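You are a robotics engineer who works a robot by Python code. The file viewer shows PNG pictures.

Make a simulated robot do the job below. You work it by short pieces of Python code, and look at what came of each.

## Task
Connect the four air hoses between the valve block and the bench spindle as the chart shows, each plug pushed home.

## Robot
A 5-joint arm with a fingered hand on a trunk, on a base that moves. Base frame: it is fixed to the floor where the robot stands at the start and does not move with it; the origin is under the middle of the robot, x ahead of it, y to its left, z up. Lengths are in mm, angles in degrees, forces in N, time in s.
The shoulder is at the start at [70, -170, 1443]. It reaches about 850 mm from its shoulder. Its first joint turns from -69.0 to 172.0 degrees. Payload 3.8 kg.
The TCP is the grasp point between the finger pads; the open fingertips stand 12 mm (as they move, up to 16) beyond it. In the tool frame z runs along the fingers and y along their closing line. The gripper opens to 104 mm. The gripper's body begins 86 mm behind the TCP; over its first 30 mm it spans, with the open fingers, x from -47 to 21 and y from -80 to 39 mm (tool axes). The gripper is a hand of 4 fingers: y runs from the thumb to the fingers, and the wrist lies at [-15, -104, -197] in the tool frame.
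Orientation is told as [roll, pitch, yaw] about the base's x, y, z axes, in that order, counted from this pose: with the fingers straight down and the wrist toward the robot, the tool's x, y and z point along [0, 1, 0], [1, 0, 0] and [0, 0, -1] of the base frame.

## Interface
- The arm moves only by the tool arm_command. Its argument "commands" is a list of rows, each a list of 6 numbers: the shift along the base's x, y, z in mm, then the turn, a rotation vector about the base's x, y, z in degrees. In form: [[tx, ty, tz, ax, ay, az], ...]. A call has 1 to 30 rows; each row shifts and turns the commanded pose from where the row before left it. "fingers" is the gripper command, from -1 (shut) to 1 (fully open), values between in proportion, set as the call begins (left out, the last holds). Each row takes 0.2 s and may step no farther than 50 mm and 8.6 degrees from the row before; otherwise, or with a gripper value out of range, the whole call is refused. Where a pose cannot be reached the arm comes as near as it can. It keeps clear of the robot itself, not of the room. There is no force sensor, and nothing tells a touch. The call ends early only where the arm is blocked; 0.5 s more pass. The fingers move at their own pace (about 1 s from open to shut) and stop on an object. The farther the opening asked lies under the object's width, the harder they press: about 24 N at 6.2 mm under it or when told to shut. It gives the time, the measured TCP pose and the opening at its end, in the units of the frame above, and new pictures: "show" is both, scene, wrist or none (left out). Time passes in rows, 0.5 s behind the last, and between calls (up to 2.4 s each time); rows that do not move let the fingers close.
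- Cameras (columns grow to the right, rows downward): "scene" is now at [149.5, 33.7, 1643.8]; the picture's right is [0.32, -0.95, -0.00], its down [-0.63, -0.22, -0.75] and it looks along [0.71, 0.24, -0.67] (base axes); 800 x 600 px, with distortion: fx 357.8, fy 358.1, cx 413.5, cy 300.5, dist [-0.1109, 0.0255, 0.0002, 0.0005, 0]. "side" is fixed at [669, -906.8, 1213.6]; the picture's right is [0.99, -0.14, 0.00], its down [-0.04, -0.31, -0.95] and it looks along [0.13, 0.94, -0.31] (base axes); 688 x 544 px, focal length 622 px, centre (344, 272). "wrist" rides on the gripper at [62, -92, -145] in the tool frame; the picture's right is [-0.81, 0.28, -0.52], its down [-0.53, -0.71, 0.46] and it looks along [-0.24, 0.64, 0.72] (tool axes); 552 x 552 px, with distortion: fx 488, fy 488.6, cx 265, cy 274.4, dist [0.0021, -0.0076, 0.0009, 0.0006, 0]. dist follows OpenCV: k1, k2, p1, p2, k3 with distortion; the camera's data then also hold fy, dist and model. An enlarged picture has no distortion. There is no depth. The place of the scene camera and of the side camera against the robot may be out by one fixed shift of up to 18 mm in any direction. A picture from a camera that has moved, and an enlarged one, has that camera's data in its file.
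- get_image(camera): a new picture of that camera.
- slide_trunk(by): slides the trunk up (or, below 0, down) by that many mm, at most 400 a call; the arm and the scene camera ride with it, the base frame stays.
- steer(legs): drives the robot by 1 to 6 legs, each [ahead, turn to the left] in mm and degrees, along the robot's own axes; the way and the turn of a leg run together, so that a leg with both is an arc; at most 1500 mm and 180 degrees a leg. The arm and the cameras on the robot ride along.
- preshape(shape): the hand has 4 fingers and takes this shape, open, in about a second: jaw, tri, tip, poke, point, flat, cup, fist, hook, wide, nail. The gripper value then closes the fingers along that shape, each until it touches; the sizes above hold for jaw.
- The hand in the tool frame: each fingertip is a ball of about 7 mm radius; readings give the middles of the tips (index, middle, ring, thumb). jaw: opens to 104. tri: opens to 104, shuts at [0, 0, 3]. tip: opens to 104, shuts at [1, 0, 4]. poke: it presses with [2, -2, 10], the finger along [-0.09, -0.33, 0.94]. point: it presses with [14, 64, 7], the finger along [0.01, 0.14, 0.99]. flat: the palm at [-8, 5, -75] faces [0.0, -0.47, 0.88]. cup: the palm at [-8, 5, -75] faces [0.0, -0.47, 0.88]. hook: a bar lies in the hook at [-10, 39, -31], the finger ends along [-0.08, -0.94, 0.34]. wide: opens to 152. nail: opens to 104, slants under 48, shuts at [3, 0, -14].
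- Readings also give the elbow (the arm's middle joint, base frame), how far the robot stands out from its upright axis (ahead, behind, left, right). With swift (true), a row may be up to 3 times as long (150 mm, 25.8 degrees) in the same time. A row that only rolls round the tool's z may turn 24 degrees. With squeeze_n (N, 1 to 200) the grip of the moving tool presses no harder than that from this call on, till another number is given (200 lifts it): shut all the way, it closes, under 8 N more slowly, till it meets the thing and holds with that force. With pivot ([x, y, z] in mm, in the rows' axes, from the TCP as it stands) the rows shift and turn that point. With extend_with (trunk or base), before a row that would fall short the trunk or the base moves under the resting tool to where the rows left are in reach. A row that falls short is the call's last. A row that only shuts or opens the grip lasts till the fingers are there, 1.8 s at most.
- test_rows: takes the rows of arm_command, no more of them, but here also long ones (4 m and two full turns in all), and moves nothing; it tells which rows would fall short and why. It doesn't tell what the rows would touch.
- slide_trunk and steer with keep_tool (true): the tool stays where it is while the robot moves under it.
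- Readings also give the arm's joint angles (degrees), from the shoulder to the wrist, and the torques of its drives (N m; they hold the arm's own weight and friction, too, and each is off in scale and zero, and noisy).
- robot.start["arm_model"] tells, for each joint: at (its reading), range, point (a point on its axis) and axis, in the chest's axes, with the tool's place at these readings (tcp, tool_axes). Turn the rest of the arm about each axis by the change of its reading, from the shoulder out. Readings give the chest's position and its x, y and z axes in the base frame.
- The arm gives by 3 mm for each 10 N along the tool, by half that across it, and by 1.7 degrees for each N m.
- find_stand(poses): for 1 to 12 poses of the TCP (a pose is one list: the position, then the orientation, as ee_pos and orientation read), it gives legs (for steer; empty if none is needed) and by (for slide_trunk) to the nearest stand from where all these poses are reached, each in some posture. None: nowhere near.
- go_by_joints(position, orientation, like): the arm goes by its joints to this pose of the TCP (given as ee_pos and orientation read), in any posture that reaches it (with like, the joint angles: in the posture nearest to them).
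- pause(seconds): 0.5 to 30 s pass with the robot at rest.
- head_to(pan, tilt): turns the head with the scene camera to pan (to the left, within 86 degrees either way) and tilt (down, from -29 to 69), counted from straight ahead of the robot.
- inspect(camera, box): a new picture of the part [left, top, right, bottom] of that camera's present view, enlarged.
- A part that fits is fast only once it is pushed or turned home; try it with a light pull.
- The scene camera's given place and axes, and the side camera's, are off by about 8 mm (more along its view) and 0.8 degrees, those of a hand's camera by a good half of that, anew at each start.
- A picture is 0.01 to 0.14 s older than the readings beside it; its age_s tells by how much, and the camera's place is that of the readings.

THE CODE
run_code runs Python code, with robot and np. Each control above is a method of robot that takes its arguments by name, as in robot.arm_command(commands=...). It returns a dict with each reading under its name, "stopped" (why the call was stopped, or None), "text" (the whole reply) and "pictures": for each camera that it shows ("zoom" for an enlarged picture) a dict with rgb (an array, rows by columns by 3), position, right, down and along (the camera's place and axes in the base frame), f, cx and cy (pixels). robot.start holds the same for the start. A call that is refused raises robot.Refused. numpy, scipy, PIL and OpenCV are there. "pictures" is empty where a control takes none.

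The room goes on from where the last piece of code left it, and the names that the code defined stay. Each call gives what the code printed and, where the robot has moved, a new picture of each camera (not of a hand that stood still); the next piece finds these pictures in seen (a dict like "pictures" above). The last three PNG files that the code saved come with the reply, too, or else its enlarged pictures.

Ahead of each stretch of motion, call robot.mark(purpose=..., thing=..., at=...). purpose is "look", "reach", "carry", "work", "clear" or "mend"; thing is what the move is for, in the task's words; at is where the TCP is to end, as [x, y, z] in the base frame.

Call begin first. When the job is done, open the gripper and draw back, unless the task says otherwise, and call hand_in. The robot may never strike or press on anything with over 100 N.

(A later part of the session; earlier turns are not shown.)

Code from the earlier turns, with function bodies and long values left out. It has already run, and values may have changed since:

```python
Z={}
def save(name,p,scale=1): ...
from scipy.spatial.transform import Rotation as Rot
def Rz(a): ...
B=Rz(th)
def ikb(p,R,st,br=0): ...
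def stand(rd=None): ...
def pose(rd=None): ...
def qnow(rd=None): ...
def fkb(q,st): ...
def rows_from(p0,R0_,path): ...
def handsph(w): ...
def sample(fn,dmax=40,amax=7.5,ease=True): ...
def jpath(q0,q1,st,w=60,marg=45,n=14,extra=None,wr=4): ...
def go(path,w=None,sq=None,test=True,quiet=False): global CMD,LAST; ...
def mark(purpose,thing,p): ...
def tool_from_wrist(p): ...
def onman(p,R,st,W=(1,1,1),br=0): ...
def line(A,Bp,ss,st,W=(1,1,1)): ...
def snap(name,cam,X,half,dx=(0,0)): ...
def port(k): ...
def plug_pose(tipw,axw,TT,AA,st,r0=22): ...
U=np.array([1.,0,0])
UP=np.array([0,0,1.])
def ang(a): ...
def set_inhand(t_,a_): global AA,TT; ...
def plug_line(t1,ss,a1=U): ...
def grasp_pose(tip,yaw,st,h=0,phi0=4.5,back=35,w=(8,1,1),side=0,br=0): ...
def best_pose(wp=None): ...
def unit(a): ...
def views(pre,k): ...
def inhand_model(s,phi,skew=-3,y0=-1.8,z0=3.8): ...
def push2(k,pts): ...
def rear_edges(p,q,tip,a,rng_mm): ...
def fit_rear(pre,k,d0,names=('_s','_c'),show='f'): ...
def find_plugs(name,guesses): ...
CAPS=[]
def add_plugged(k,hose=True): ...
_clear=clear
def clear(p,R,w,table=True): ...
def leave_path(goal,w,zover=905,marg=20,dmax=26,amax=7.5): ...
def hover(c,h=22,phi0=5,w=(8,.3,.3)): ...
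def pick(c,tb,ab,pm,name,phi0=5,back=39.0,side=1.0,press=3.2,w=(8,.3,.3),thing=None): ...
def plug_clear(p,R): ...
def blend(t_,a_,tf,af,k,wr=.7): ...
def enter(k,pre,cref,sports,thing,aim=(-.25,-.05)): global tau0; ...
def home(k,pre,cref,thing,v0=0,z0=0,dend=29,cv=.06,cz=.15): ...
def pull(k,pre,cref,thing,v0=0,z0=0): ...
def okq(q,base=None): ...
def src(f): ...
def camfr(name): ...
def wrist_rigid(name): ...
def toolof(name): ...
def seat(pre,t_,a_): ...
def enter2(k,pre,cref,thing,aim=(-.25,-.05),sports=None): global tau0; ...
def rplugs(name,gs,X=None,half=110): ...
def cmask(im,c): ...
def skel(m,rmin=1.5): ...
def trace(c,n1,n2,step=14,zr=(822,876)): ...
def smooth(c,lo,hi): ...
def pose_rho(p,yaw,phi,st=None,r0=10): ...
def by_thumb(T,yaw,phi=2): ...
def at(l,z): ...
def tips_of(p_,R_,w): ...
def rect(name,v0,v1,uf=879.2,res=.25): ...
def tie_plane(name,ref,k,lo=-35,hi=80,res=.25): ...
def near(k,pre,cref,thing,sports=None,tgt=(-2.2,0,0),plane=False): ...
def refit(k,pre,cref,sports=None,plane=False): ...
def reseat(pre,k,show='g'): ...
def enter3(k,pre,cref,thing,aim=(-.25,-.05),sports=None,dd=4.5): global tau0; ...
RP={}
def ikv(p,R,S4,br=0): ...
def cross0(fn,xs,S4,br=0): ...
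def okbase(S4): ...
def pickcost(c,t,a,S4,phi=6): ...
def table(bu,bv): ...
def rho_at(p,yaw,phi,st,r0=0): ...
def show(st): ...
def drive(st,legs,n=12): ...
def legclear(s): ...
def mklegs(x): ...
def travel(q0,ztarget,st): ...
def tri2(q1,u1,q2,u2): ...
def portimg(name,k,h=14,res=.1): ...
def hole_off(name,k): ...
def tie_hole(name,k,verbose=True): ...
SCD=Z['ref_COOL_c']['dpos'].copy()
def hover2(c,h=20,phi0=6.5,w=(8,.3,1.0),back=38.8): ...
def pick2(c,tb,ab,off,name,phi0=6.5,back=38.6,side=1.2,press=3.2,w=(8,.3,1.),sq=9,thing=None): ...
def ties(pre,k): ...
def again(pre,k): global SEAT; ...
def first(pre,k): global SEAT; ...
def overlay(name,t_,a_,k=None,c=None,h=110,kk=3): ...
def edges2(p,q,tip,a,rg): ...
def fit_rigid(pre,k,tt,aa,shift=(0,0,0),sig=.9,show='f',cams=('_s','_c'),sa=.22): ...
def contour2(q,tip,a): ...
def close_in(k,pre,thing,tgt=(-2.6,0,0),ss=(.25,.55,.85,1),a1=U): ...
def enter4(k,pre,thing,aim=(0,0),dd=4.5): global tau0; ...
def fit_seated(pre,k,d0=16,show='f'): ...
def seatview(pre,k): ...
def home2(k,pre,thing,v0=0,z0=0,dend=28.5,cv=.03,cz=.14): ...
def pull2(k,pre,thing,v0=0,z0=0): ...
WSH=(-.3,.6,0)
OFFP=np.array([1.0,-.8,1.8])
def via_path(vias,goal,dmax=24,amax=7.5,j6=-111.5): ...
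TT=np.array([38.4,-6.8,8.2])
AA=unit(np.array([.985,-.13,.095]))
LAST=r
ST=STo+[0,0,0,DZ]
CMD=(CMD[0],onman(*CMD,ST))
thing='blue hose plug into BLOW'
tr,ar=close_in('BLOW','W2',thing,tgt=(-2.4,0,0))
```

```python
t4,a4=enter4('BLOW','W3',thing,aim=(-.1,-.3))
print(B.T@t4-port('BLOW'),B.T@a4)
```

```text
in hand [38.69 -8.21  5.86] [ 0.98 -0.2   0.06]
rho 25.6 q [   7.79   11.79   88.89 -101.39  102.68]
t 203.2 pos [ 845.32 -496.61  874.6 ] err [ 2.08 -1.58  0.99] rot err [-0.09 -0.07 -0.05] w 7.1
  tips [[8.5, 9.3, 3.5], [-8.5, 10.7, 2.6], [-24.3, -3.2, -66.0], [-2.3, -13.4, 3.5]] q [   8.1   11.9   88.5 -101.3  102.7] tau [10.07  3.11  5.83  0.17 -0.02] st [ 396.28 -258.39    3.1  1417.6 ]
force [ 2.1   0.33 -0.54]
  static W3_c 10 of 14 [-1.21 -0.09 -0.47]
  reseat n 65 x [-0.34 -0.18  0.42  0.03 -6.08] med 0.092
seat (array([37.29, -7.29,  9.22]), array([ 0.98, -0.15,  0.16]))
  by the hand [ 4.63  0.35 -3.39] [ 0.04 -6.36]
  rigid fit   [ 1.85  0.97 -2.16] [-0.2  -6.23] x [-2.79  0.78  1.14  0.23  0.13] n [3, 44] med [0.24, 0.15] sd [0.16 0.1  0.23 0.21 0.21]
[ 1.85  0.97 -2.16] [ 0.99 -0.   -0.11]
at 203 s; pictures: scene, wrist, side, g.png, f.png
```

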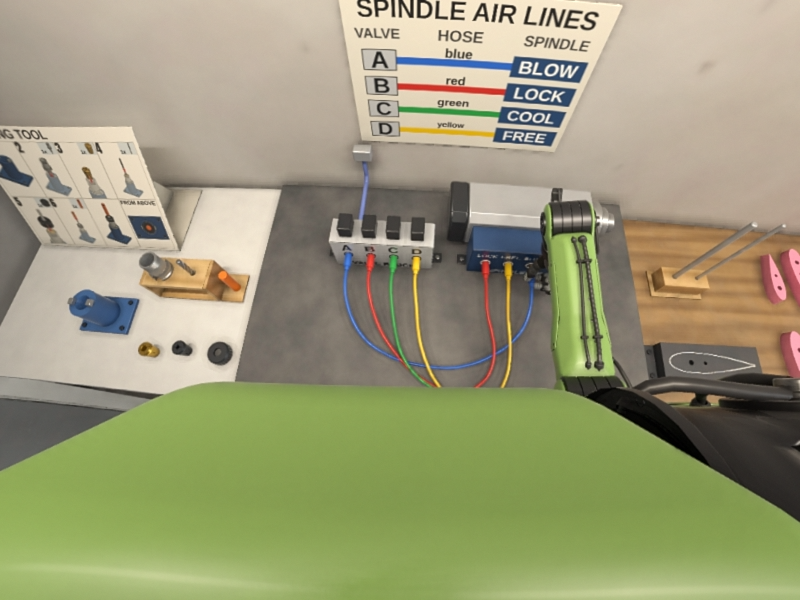

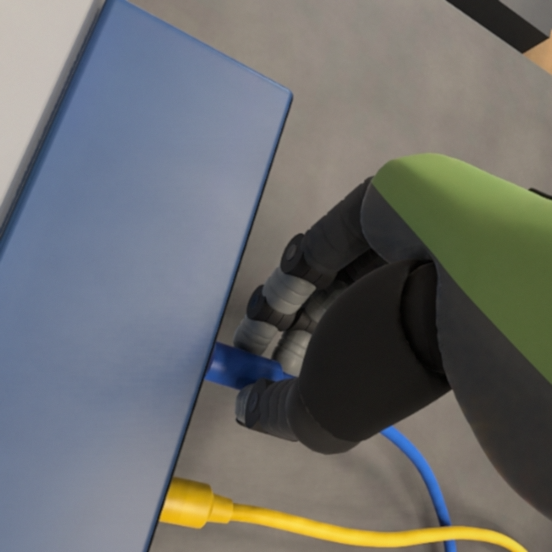

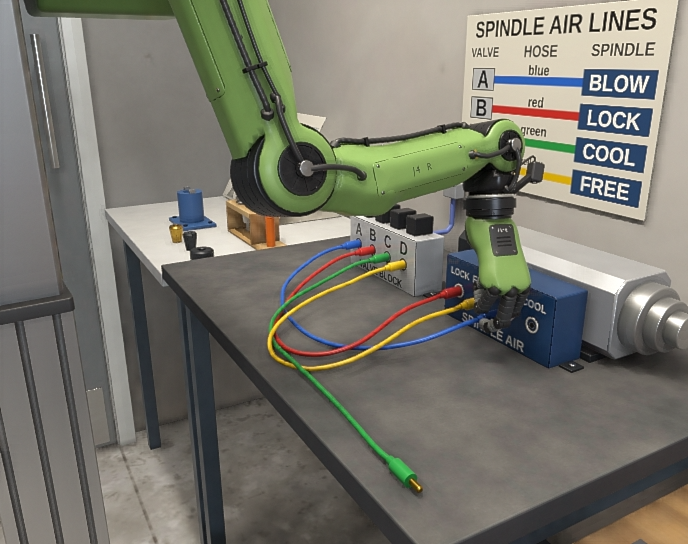

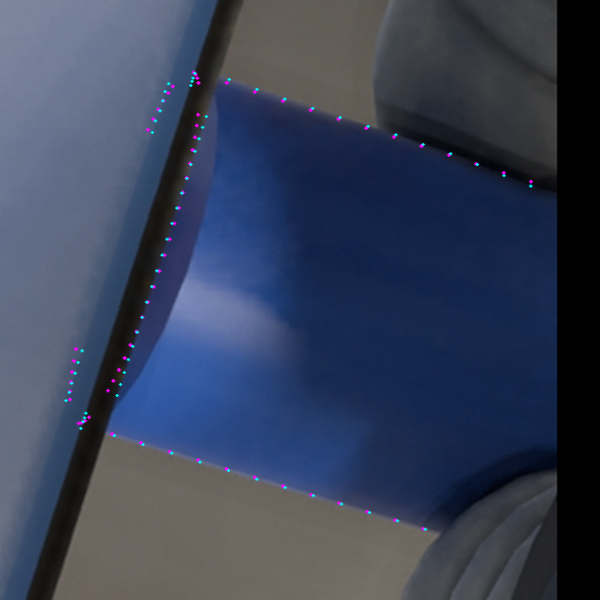

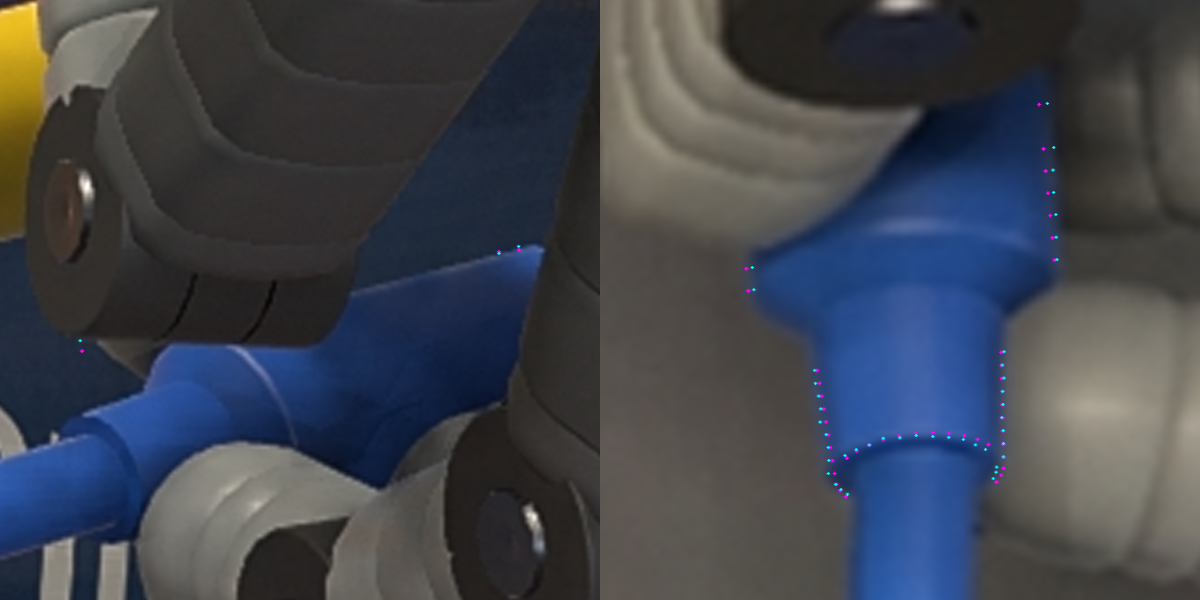

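```python
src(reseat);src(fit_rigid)
SEAT=(np.array([37.77,-9.05,5.83]),unit(np.array([0.98,-0.2,0.06])))
p_,R_=tool_from_wrist(Z['W2_wrist']);
t4,a4=fit_rigid('W3','BLOW',*SEAT,shift=WSH,sig=.9)
print(B.T@t4-port('BLOW'),B.T@a4)
from PIL import Image
def rs(a,n=500): return np.array(Image.fromarray(a).resize((n,n)))
save('raw',np.vstack([np.hstack([rs(Z[p+s]['rgb']) for s in('_w','_s','_c')]) for p in('W2','W3')]))
```

```text
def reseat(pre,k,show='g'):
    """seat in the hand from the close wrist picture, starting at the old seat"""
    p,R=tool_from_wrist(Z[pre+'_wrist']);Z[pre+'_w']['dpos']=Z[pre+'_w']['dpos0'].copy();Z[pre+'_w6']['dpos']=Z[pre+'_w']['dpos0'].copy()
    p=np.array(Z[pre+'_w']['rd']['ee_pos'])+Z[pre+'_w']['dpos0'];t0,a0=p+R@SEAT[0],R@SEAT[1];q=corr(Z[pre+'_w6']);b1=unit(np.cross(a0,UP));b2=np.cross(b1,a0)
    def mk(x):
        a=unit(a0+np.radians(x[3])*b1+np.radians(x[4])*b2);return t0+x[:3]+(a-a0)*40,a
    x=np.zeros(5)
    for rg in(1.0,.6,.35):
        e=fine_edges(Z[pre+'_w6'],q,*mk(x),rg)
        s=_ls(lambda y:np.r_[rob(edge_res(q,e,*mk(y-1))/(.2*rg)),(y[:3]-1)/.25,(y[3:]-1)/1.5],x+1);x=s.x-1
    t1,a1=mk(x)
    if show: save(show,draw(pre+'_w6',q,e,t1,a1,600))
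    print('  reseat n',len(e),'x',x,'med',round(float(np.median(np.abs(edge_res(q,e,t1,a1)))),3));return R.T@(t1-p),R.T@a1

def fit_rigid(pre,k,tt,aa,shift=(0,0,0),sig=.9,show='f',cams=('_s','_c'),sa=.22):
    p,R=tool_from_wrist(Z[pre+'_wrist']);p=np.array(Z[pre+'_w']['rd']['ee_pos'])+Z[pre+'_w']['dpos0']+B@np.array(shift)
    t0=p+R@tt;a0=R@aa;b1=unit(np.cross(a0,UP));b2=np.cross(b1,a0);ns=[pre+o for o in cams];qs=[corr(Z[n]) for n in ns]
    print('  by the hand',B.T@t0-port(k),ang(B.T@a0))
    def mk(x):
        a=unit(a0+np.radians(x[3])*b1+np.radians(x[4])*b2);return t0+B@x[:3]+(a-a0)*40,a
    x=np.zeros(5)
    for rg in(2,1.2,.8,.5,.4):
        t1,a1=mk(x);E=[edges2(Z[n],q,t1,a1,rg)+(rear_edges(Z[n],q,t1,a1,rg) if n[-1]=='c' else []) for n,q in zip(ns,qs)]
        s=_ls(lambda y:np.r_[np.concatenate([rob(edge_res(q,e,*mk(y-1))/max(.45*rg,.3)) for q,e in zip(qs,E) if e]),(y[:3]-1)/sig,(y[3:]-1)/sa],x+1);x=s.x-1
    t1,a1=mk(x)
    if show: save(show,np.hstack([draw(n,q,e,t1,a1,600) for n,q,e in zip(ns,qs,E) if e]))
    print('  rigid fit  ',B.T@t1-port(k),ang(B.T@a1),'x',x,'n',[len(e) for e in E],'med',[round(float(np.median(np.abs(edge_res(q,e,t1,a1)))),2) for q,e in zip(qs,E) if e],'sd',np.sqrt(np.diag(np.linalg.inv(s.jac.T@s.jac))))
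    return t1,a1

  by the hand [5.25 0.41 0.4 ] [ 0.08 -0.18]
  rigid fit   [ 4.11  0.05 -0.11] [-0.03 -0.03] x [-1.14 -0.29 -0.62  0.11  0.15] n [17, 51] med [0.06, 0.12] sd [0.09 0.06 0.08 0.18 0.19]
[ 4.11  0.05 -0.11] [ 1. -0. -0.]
at 203 s; pictures: f.png, raw.png
```

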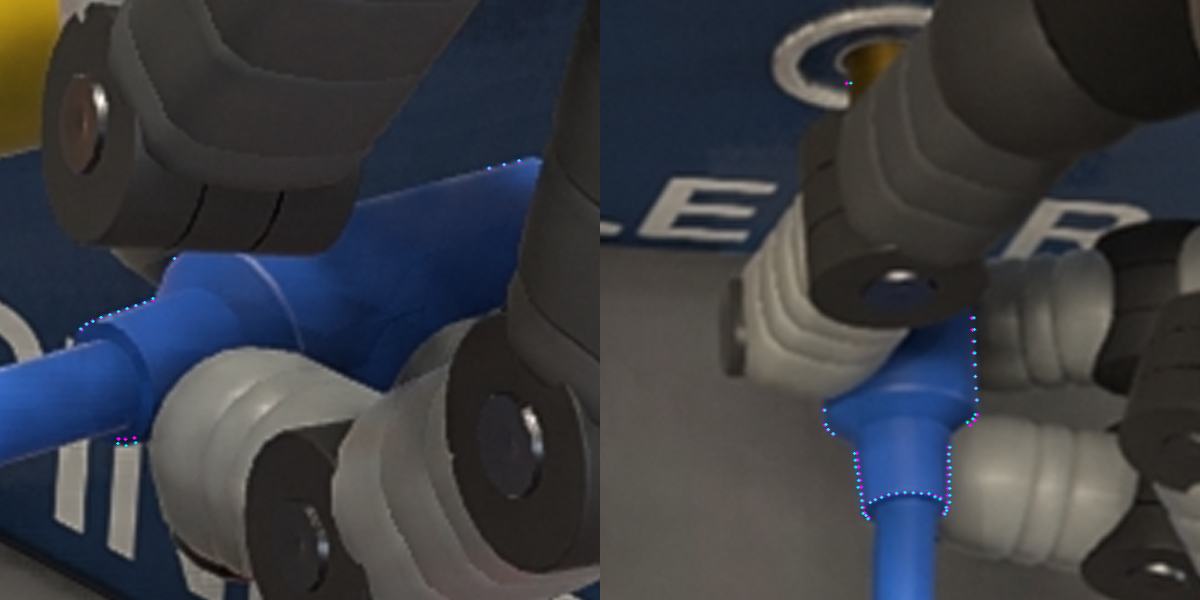

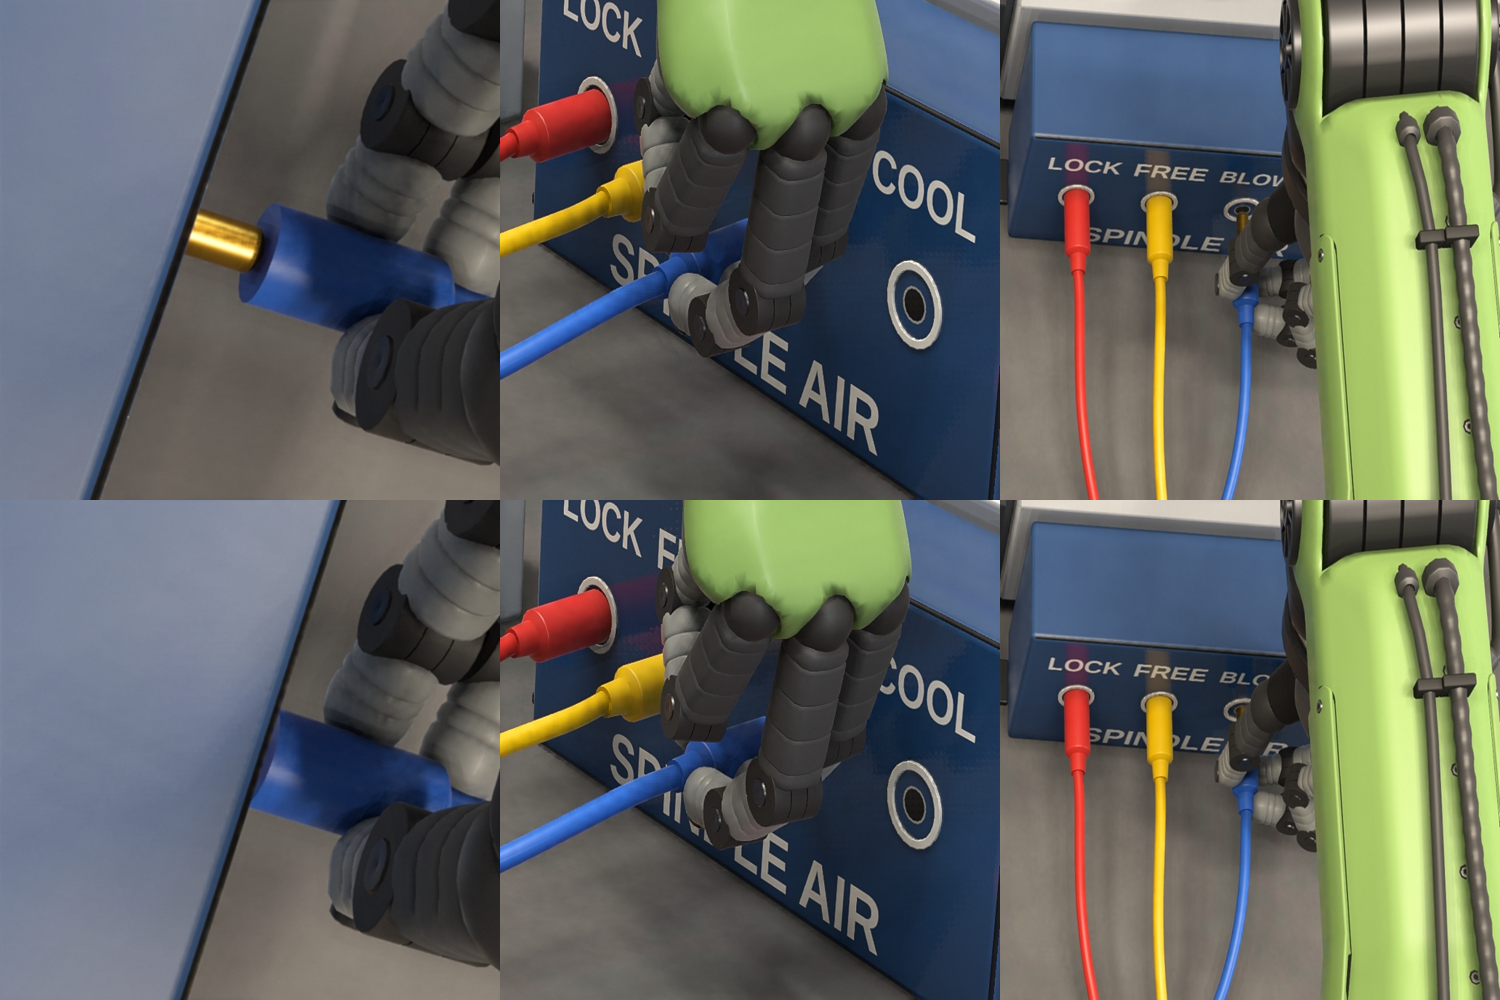

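```python
set_inhand(t4,a4)
x=home2('BLOW','W4',thing,cv=-.01,cz=.15,dend=29.5)
save('raw',np.hstack([rs(Z['W4'+s]['rgb'],600) for s in('_s','_c')]))
```

```text
in hand [38.27 -8.34  5.73] [ 0.98 -0.2   0.06]
rho 26.1 q [  12.27   11.54   83.63 -100.48  101.81]
rho 25.8 q [   9.86   11.64   86.25 -100.74  102.26]
t 205.2 pos [ 858.67 -495.74  875.3 ] err [-9.96 -0.42 -1.31] rot err [-0.06  0.87 -0.31] w 6.4
  tips [[9.5, 9.4, 3.5], [-8.5, 10.7, 2.6], [-24.3, -3.2, -66.0], [-4.3, -12.5, 2.1]] q [  11.8   11.6   83.6 -101.1  102. ] tau [21.38  3.48 10.3   3.79  0.39] st [ 392.8  -258.21    3.09 1418.1 ]
force [19.91  0.58  2.84]
  static W4_c 10 of 20 [-1.01 -0.13 -0.39]
W4 depth, yaw, pitch [17.04  2.25 -0.  ] n [28, 47]
at 205 s; pictures: scene, wrist, side, f.png, raw.png
```

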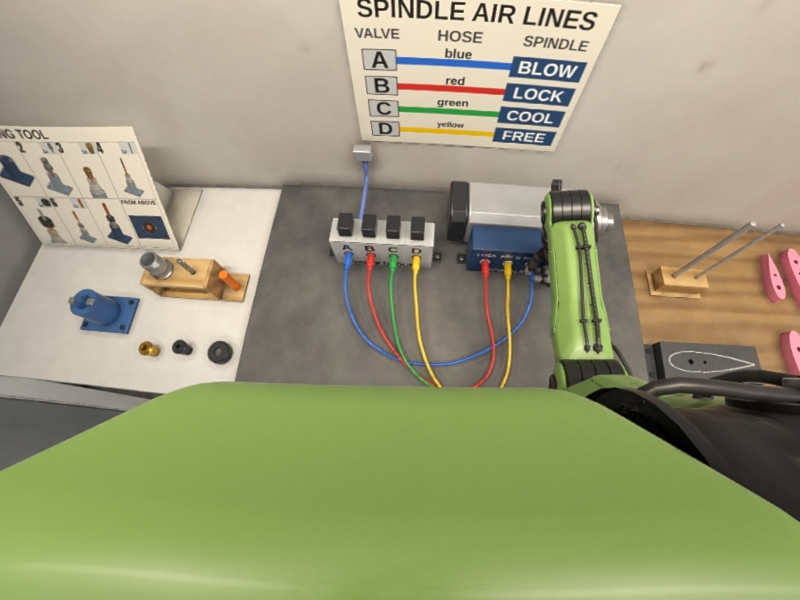

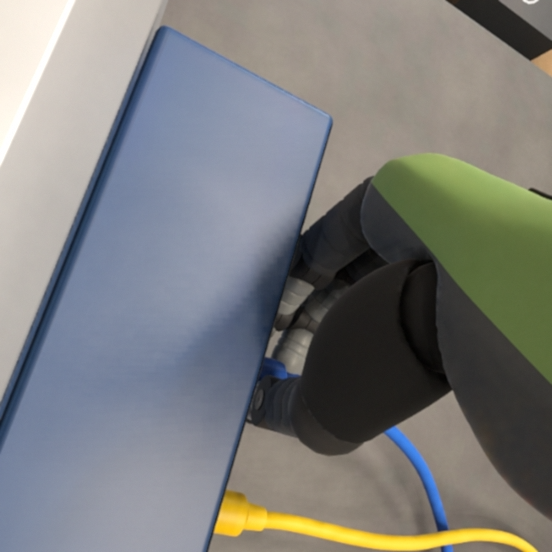

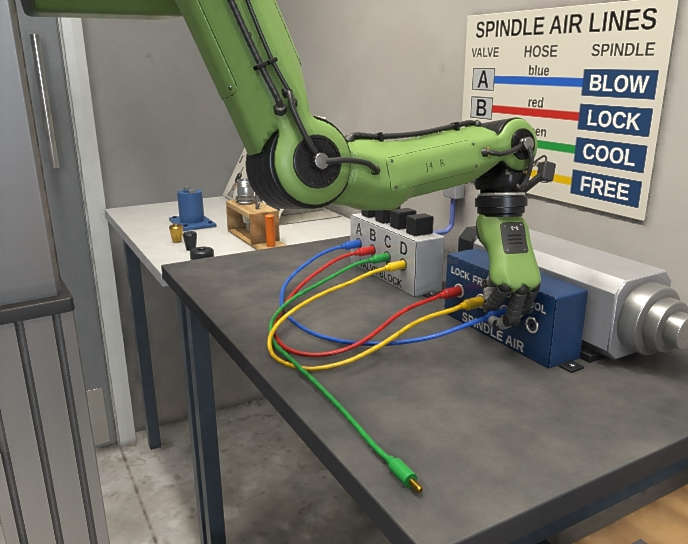

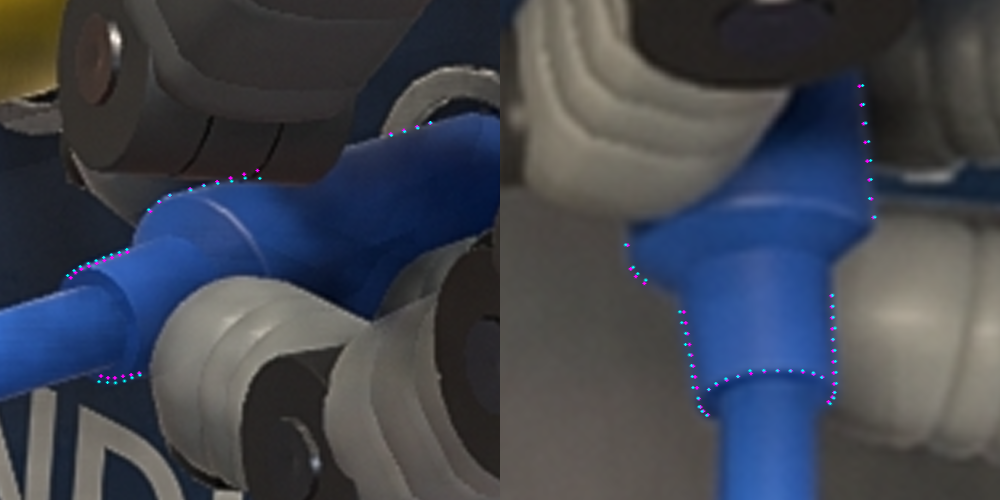

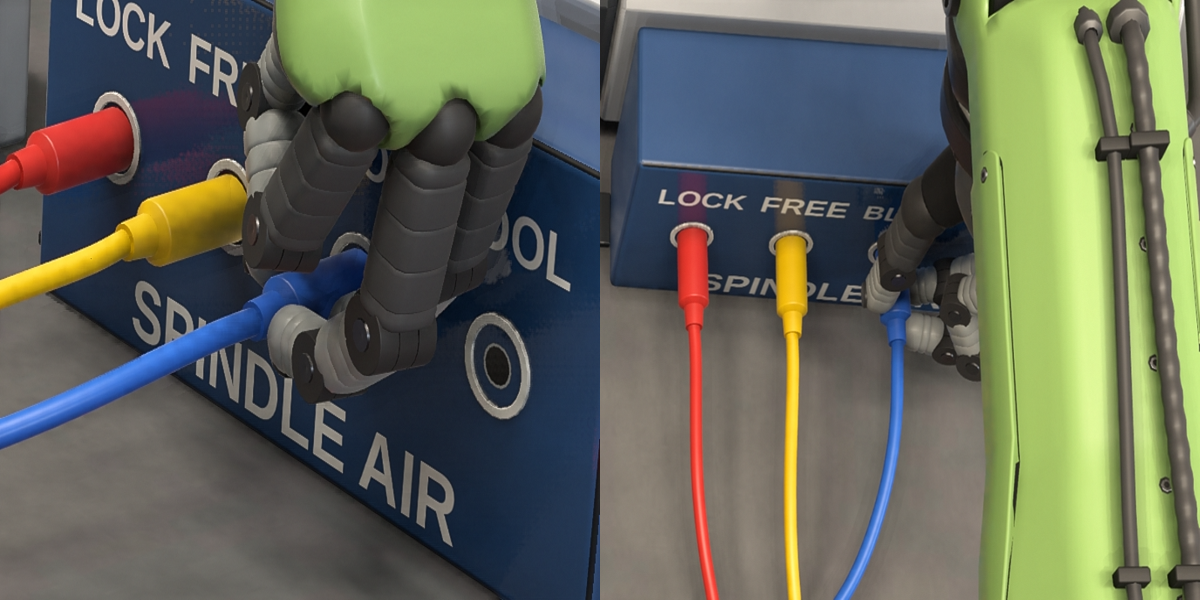

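```python
x=pull2('BLOW','W5',thing)
add_plugged('BLOW')
```

```text
rho 25.8 q [   9.33   11.69   86.89 -100.87  102.36]
t 206.5 pos [ 856.59 -496.11  874.9 ] err [ 4.46 -0.84  1.4 ] rot err [-0.05 -0.46 -0.35] w 5.2
  tips [[9.3, 10.1, 5.8], [-8.6, 10.7, 3.6], [-24.3, -3.2, -66.0], [-2.2, -12.2, 3.1]] q [   9.8   11.7   86.4 -100.5  102.5] tau [ 6.89  2.71  4.57 -0.88 -0.2 ] st [ 395.76 -258.62    3.14 1417.5 ]
force [-3.03  0.72 -1.42]
  static W5_c 12 of 14 [-1.28 -0.03 -0.49]
W5 depth, yaw, pitch [16.82 -0.6   0.85] n [25, 46]
at 206 s; pictures: scene, wrist, side, f.png
```

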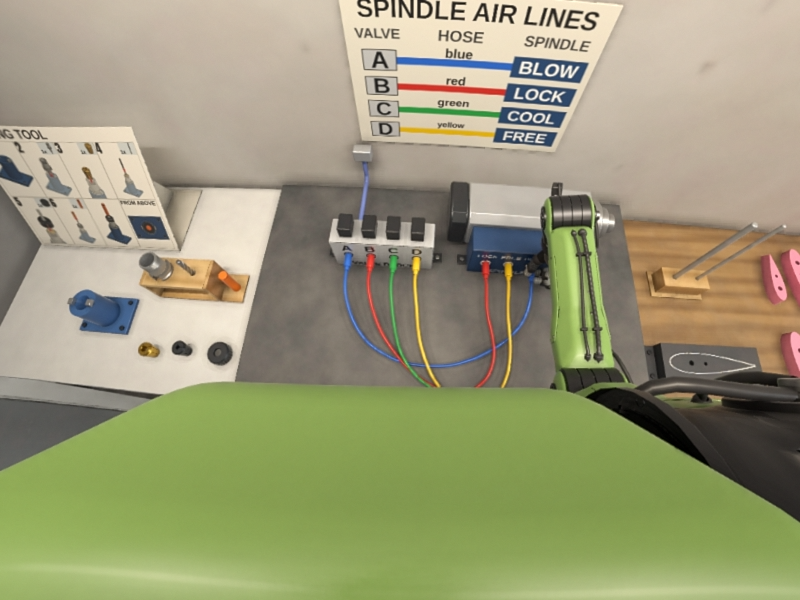

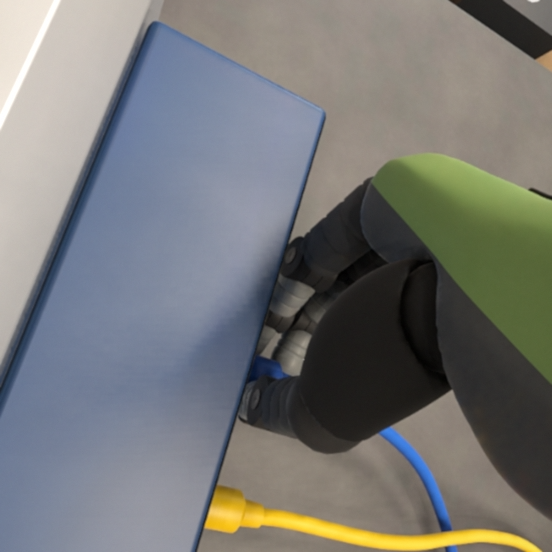

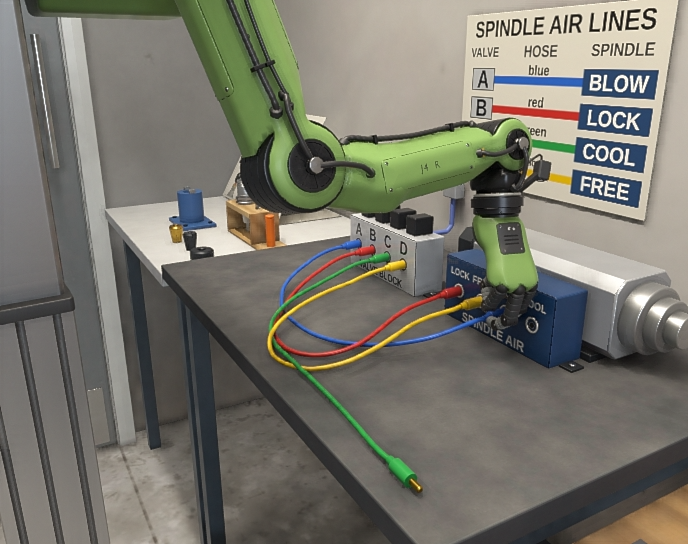

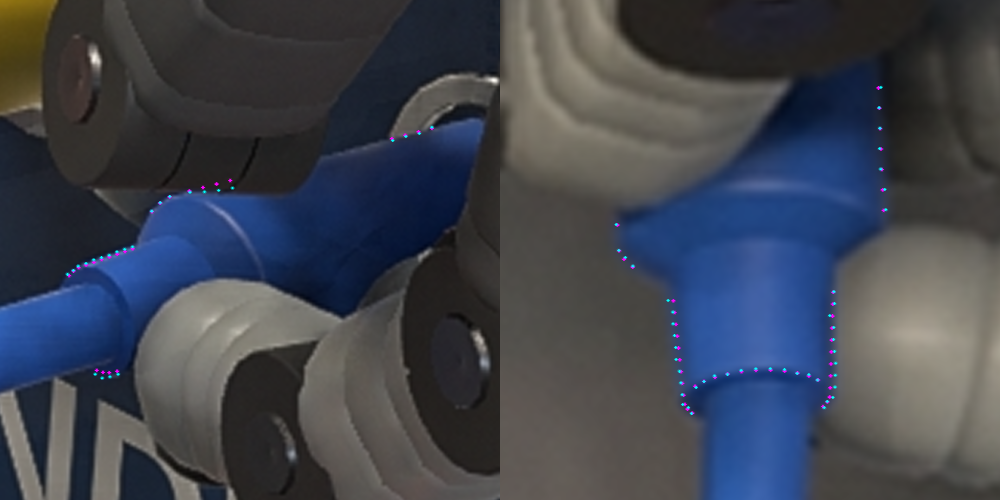

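```python
res_=rplugs('rp_g',{'green':((588,-700),-91)},half=50);print(res_)
```

```text
green [ 587.97 -699.72  828.4 ] [-90.97   0.01] {'n': [61], 'med': 0.06, 'pin': 0.04, 'body': -0.07, 'rim': -0.11, 'tip': 0.12}
{'green': (array([ 587.97, -699.72,  828.4 ]), array([-0.02, -1.  ,  0.  ]))}
at 206 s; pictures: f.png
```

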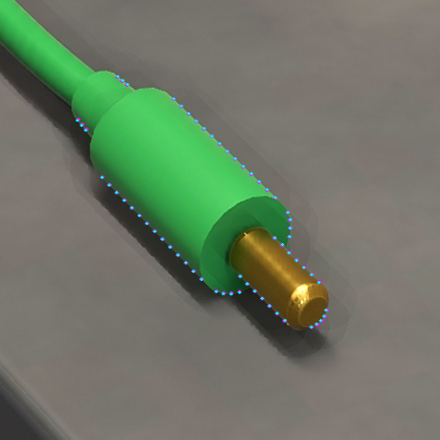

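```python
RP['green']=(res_['green'][0]+[1.2,-.3,0],res_['green'][1])
print(robot.start['chest position'] if 'chest position' in robot.start else robot.start.keys())
print(LAST['text'])
for hd in(-8,-11.4,-14,-17):
  for zz in(1450,1468,1485):
    st=np.array([ST[0],ST[1],hd,zz])
    try:
        p0,R0,x,q_=grasp_pose(RP['green'][0],-91,st,phi0=6.5,back=38.2,w=(8,.3,1.),side=1.2)
        p1,R1,x1,q1=grasp_pose(RP['green'][0],-91,st,phi0=6.5,back=38.2,w=(8,.3,1.),side=1.2,h=20)
        pp,Rp,r0,q2=plug_pose(port('COOL')-16*U,U,np.array([38.4,-5.5,8.2]),unit(np.array([.99,-.09,.1])),st,30)
        pp,Rp,r1,q3=plug_pose(port('COOL')+29*U,U,np.array([38.4,-5.5,8.2]),unit(np.array([.99,-.09,.1])),st,30)
        print(hd,zz,'leg',round(legclear(st)),'grasp',x,q_,'hover',q1,'| ins',round(r0,1),q2,round(r1,1),q3)
    except Exception as e: print(hd,zz,e)
```

```text
[1.2, -0.4, 1442.7]
time_s: 206.5
ee_pos: [978.8, -147.7, 874.9]
orientation: [-1.5, 24.8, -81.3]
width: 5.2
shape: tri
fingertips: [[9.3, 10.1, 5.8], [-8.6, 10.7, 3.6], [-24.3, -3.2, -66.0], [-2.2, -12.2, 3.1]]
joint angles: [9.8, 11.7, 0.0, 86.4, 0.0, -100.5, 102.5]
joint torques: [6.89, 2.71, -0.32, 4.57, 0.11, -0.88, -0.2]
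elbow: [705.3, -243.1, 1096.3]
joints allow a turn about the tool's z of: [0.0, -20.0]
trunk travel left (down, up): [-872.0, 68.0]
robot x, y, heading: [463.8, -96.0, 24.7]
stands out: [538.0, 272.0, 309.0, 335.0]
chest position: [463.0, -95.6, 1417.5]
chest axes: [[0.909, 0.4168, -0.0005], [-0.4168, 0.909, 0.0003], [0.0006, -0.0001, 1.0]]
head pan, tilt: [0.1, 68.8]
-8 1450 leg 47 grasp [11.98  6.53 -0.25] [  -5.57   18.62   80.07 -107.67  159.44] hover [  -7.19   19.53   85.78 -111.27  157.97] | ins 28.9 [  9.49   8.35  80.71 -87.43  88.31] 30.2 [ 17.96   7.24  69.09 -84.43  87.43]
-8 1468 leg 47 grasp [10.27  6.52 -0.2 ] [  -3.86   17.86   74.53 -104.25  160.7 ] hover [  -5.74   18.71   80.66 -108.04  159.3 ] | ins 29.1 [  9.95   8.1   76.46 -83.68  88.28] 30.4 [ 18.69   7.04  64.34 -80.43  87.4 ]
-8 1485 leg 47 grasp [ 8.66  6.52 -0.16] [  -1.99   17.18   68.84 -100.79  161.84] hover [  -4.16   17.98   75.49 -104.83  160.5 ] | ins 29.4 [ 10.61   7.86  72.11 -80.03  88.23] 30.6 [ 19.67   6.85  59.32 -76.44  87.35]
-11.4 1450 leg 52 grasp [ 4.28  6.51 -0.08] [  -1.07   16.68   76.24 -109.26  162.67] hover [  -2.58   17.44   81.98 -113.13  161.34] | ins 31.3 [ 12.06   5.79  77.67 -86.99  85.05] 32.6 [ 20.71   4.66  65.27 -83.5   84.58]
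-11.4 1468 leg 52 grasp [ 2.82  6.51 -0.05] [   0.56   16.02   70.6  -105.58  163.8 ] hover [  -1.24   16.75   76.83 -109.66  162.54] | ins 31.5 [ 12.56   5.62  73.33 -83.19  85.03] 32.8 [ 21.54   4.53  60.29 -79.38  84.57]
-11.4 1485 leg 52 grasp [ 1.43  6.5  -0.02] [   2.41   15.44   64.73 -101.85  164.84] hover [   0.27   16.13   71.57 -106.21  163.62] | ins 31.7 [ 13.27   5.46  68.85 -79.47  85.  ] 32.9 [ 22.67   4.41  54.96 -75.21  84.53]
-14 1450 leg 57 grasp [-1.47  6.5   0.02] [   2.22   15.17   73.15 -110.12  165.29] hover [   0.77   15.84   78.96 -114.17  164.1 ] | ins 33.2 [ 14.02   3.85  75.11 -86.62  82.7 ] 34.5 [ 22.84   2.71  62.02 -82.68  82.56]
-14 1468 leg 57 grasp [-2.74  6.49  0.04] [   3.84   14.59   67.41 -106.25  166.32] hover [   2.06   15.23   73.76 -110.54  165.17] | ins 33.3 [ 14.56   3.74  70.68 -82.76  82.69] 34.6 [ 23.79   2.64  56.8  -78.42  82.55]
-14 1485 leg 57 grasp [-3.97  6.49  0.06] [   5.7    14.08   61.37 -102.31  167.27] hover [   3.54   14.69   68.4  -106.91  166.15] | ins 33.4 [ 15.33   3.63  66.08 -78.96  82.66] 34.6 [ 25.08   2.57  51.13 -74.06  82.52]
-17 1450 leg 62 grasp [-7.89  6.48  0.1 ] [   5.87   13.41   69.46 -110.73  168.41] hover [   4.44   13.98   75.36 -114.98  167.38] | ins 35.3 [ 16.28   1.64  71.88 -86.1   80.14] 36.5 [ 25.39   0.49  57.86 -81.54  80.39]
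-17 1468 leg 62 grasp [-8.96  6.48  0.11] [   7.5    12.92   63.54 -106.64  169.32] hover [   5.71   13.46   70.07 -111.16  168.31] | ins 35.4 [ 16.89   1.6   67.31 -82.17  80.14] 36.5 [ 26.51   0.47  52.27 -77.09  80.39]
-17 1485 leg 62 grasp [-10.03   6.48   0.12] [   9.43   12.48   57.24 -102.44  170.17] hover [   7.2    13.     64.57 -107.34  169.17] | ins 35.4 [ 17.74   1.55  62.54 -78.26  80.13] 36.6 [ 28.06   0.46  46.04 -72.41  80.38]
at 206 s; pictures: none, as the robot has not moved
```

```python
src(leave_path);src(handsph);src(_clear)
print(len(CAPS))
p,R=best_pose();print(p,CMD[0])
for w in (21,26,31):
    print(w,[round(clear(p+dz*UP-du*U,R,w),1) for du,dz in[(0,0),(1,3),(2,8),(3,14),(3,20),(3,30),(3,45),(3,60)]])
    print(w,[round(clear(p-dz*R[:,2]-du*U,R,w),1) for du,dz in[(0,0),(1,3),(2,8),(3,14),(3,20),(3,30),(3,45),(3,60)]])
```

```text
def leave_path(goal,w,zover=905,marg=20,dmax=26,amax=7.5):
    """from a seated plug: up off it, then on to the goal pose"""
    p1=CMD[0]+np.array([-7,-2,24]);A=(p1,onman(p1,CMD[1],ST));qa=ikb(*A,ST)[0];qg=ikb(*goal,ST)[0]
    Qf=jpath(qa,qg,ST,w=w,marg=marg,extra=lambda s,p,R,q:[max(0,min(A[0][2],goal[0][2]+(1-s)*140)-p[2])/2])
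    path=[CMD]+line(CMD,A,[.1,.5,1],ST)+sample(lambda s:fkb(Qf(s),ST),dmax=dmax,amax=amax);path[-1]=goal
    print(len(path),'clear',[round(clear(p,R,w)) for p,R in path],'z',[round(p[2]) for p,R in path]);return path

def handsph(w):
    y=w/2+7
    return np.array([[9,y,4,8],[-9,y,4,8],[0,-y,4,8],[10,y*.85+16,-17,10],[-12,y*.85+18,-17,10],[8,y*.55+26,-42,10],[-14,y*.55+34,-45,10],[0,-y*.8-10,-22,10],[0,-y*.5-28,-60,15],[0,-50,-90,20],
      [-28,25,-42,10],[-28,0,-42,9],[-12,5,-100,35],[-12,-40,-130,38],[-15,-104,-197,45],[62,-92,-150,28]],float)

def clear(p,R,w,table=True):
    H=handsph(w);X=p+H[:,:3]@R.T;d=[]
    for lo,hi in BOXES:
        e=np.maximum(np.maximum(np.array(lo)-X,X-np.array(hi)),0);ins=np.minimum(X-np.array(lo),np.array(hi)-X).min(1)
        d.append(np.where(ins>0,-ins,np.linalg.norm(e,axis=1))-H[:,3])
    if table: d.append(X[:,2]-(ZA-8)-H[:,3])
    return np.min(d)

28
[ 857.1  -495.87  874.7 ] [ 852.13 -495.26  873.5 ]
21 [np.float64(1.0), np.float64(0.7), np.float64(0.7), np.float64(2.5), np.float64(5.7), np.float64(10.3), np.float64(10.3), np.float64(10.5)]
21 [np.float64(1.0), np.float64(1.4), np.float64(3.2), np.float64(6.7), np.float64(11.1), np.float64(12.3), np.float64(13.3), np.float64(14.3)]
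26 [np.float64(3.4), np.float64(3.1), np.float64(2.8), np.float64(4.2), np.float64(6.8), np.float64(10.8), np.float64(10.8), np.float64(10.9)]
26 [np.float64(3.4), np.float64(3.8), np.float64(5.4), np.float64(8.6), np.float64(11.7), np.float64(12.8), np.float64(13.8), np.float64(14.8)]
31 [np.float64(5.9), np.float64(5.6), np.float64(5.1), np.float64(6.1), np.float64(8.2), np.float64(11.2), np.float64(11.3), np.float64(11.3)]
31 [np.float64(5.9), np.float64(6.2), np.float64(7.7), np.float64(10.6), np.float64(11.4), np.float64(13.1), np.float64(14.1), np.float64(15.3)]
at 206 s; pictures: none, as the robot has not moved
```

```python
p1=CMD[0]+np.array([-5,-3,14]);A_=(p1,onman(p1,CMD[1],ST))
mark('clear','blue hose plug in BLOW',p1+50*UP)
go([CMD]+line(CMD,A_,[.15,.6,1],ST),w=31)
dz=50.
r=robot.slide_trunk(by=dz);LAST=r;ST[3]+=dz;CMD=(CMD[0]+dz*UP,CMD[1]);print(r['stopped'],pose()[0]-CMD[0],stand())
c_=np.r_[ST[:2],0];pn=c_+Rz(-14.5)@(CMD[0]-c_);print('after the turn',pn,[round(clear(c_+Rz(a)@(CMD[0]-c_),Rz(a)@CMD[1],31)) for a in np.linspace(0,-14.5,6)])
```

```text
t 208.2 pos [ 847.75 -499.72  889.1 ] err [ 0.62 -1.46  1.6 ] rot err [-0.05 -0.18 -0.18] w 31.9
  tips [[8.9, 21.5, 4.2], [-9.5, 22.7, 4.2], [-24.7, -6.6, -55.8], [-0.1, -24.2, 3.1]] q [   8.8   12.4   90.3 -103.7  102.6] tau [ 9.27  3.88  5.56 -0.11 -0.03] st [ 395.72 -258.17    3.1  1418.5 ]
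None [ 2.36 -0.85  0.9 ] [ 396.54 -258.28    3.1  1466.7 ]
after the turn [ 772.76 -603.53  937.5 ] [19, 32, 47, 60, 74, 90]
at 209 s; pictures: scene, wrist, side
```

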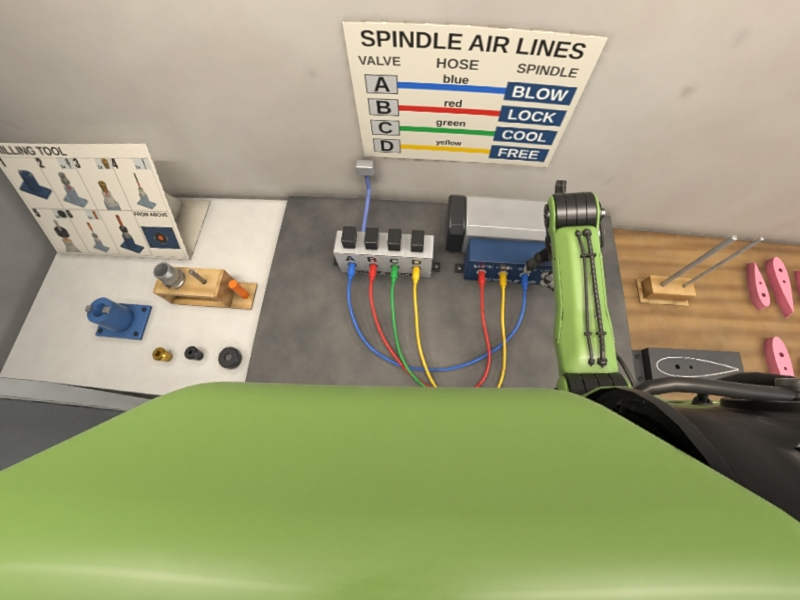

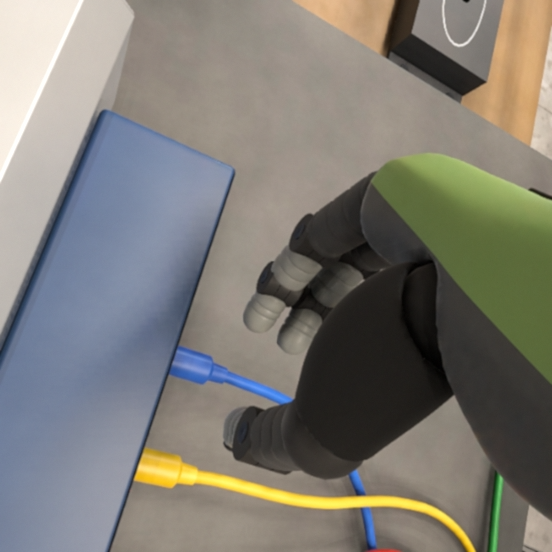

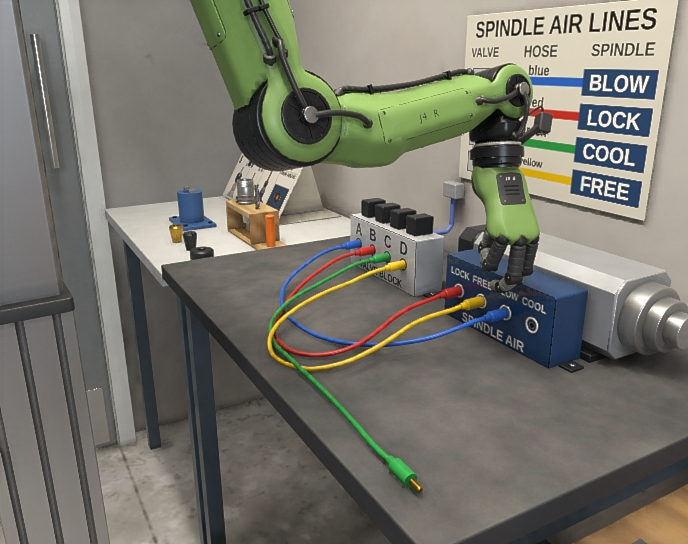

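```python
mark('reach','green hose plug at the spindle side',pn)
r=robot.steer(legs=[[0,-14.5]]);LAST=r;print(r['stopped'],stand())
ST=stand();p,R=best_pose();CMD=(p-OFFP,onman(p-OFFP,R,ST));print(p,pose()[0],Rot.from_matrix(CMD[1]@R.T).as_rotvec(degrees=True),qnow())
H=hover2('green',back=38.2)
print(ikb(*H,ST))
```

```text
None [ 396.68 -257.91  -11.37 1466.7 ]
[ 775.24 -604.45  937.63] [ 775.88 -604.15  937.9 ] [-0.04  0.01  0.  ] [   8.9   12.3   90.5 -104.   102.5]
green [ 588.6  -661.38  853.07] [ 4.75  6.51 -0.09] [  -1.47   16.9    77.31 -109.83  162.27] clear 119
  grasp [ 588.61 -661.38  833.08] [ 3.12  6.51 -0.05] [   0.31   16.17   71.11 -105.78  163.55] clear 119
(array([  -1.58,   16.81,   77.09, -109.5 ,  162.34]), -4.247150848886148e-06)
at 211 s; pictures: scene, wrist, side
```

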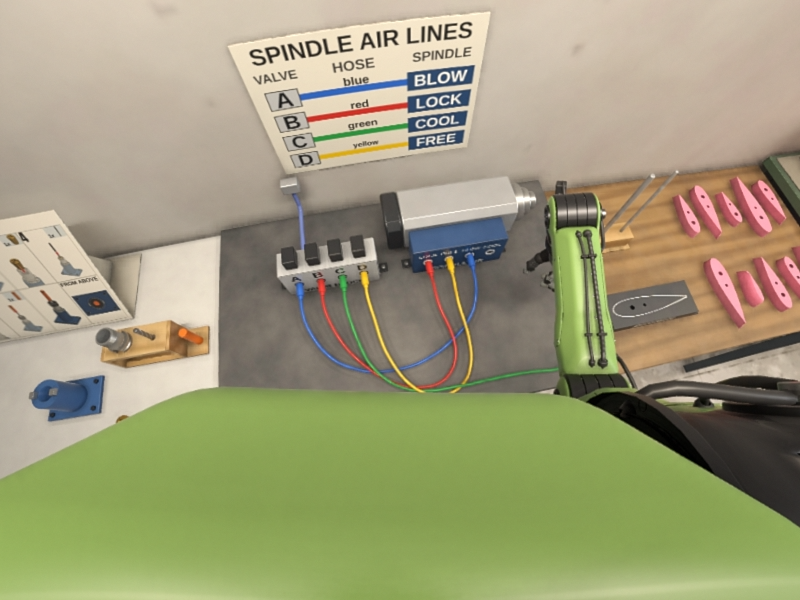

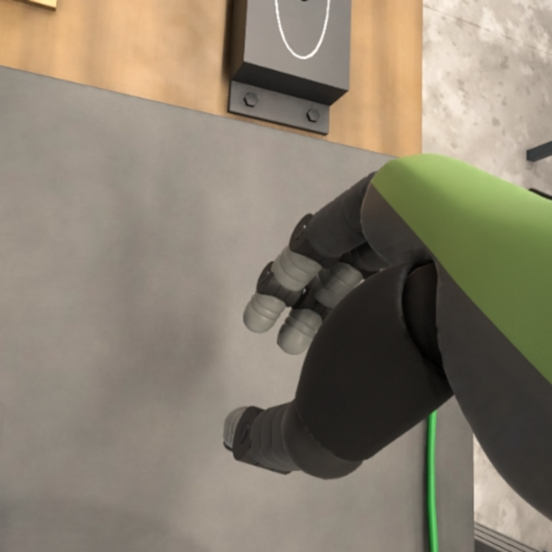

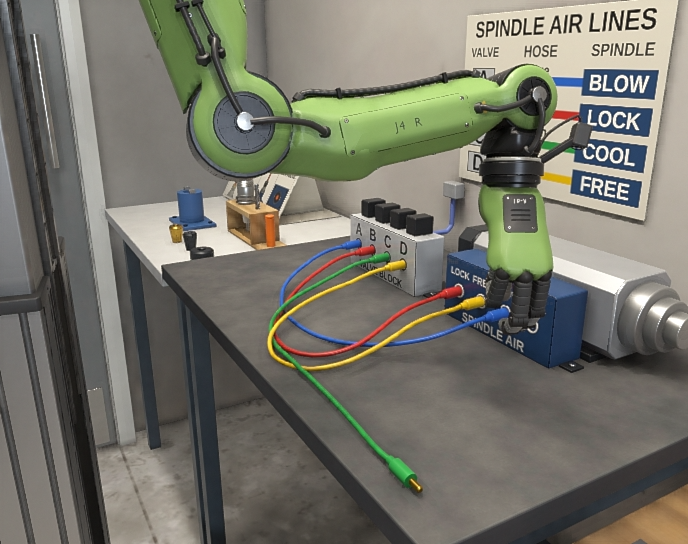

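```python
snap('ref_COOL_c','scene',port('COOL')-20*U,40);Z['ref_COOL_c']['dpos']=SCD.copy();tie_hole('ref_COOL_c','COOL');print(B.T@SCD)
save('raw',Z['ref_COOL_c']['rgb'])
qa=ikb(*CMD,ST)[0];qg=ikb(*H,ST)[0]
Qf=jpath(qa,qg,ST,w=31,marg=20,extra=lambda s,p,R,q:[max(0,min(CMD[0][2],H[0][2]+(1-s)*140)-p[2])/2])
path=sample(lambda s:fkb(Qf(s),ST),dmax=28,amax=7.5);path[-1]=H
for p,R in path: print(p,ang(R[:,0]),round(clear(p,R,31)),ikb(p,R,ST)[0])
print(robot.test_rows(commands=rows_from(*CMD,path))['text'])
```

```text
hole ref_COOL_c [-1.   -0.69 -0.3 ] r 3.81 left [0.   0.01]
[-1.33 -0.05 -0.68]
[ 764.49 -609.55  940.03] [142.33  11.37] 63 [ 9.75 32.16 56.88 27.51 67.1 ]
[ 743.86 -619.41  942.84] [134.95  10.09] 92 [ 0.14 36.09 68.07 24.8  56.35]
[ 722.81 -627.79  939.16] [127.59   8.92] 100 [-8.29 39.19 75.67 20.46 47.91]
[ 701.71 -635.32  930.25] [120.26   7.87] 92 [-15.57  41.17  80.84  15.98  42.11]
[ 680.63 -642.22  917.56] [113.     6.87] 80 [-21.55  41.94  84.29  11.4   38.29]
[ 659.56 -648.45  902.6 ] [105.85   5.81] 66 [-26.25  41.62  86.59   6.59  35.79]
[ 638.53 -653.77  886.78] [98.88  4.58] 51 [-29.79  40.48  88.21   1.42  34.14]
[ 617.71 -657.85  871.36] [92.18  3.05] 36 [-32.37  38.8   89.51  -4.27  33.06]
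[ 597.45 -660.32  857.42] [85.82  1.17] 24 [-34.17  36.79  90.8  -10.61  32.37]
[ 587.6  -660.58  851.27] [-86.25   6.47] 18 [  -1.58   16.81   77.09 -109.5   162.34]
would fall short: row 1, 2, 3, 4, 5, 6, 7, 8, 9, 10 (row 1: the arm can't take that pose from this posture; short by 13.0 mm and 147.0 degrees; another posture of the arm reaches the last pose; with extend_with the robot looks for a place from which the rows are in reach)
fingertips at the last pose, as now bent (base frame): [[774.0, -417.0, 851.0], [766.0, -401.0, 849.0], [782.0, -368.0, 906.0], [811.0, -390.0, 851.0]]
at 211 s; pictures: scene, wrist, side, raw.png
```

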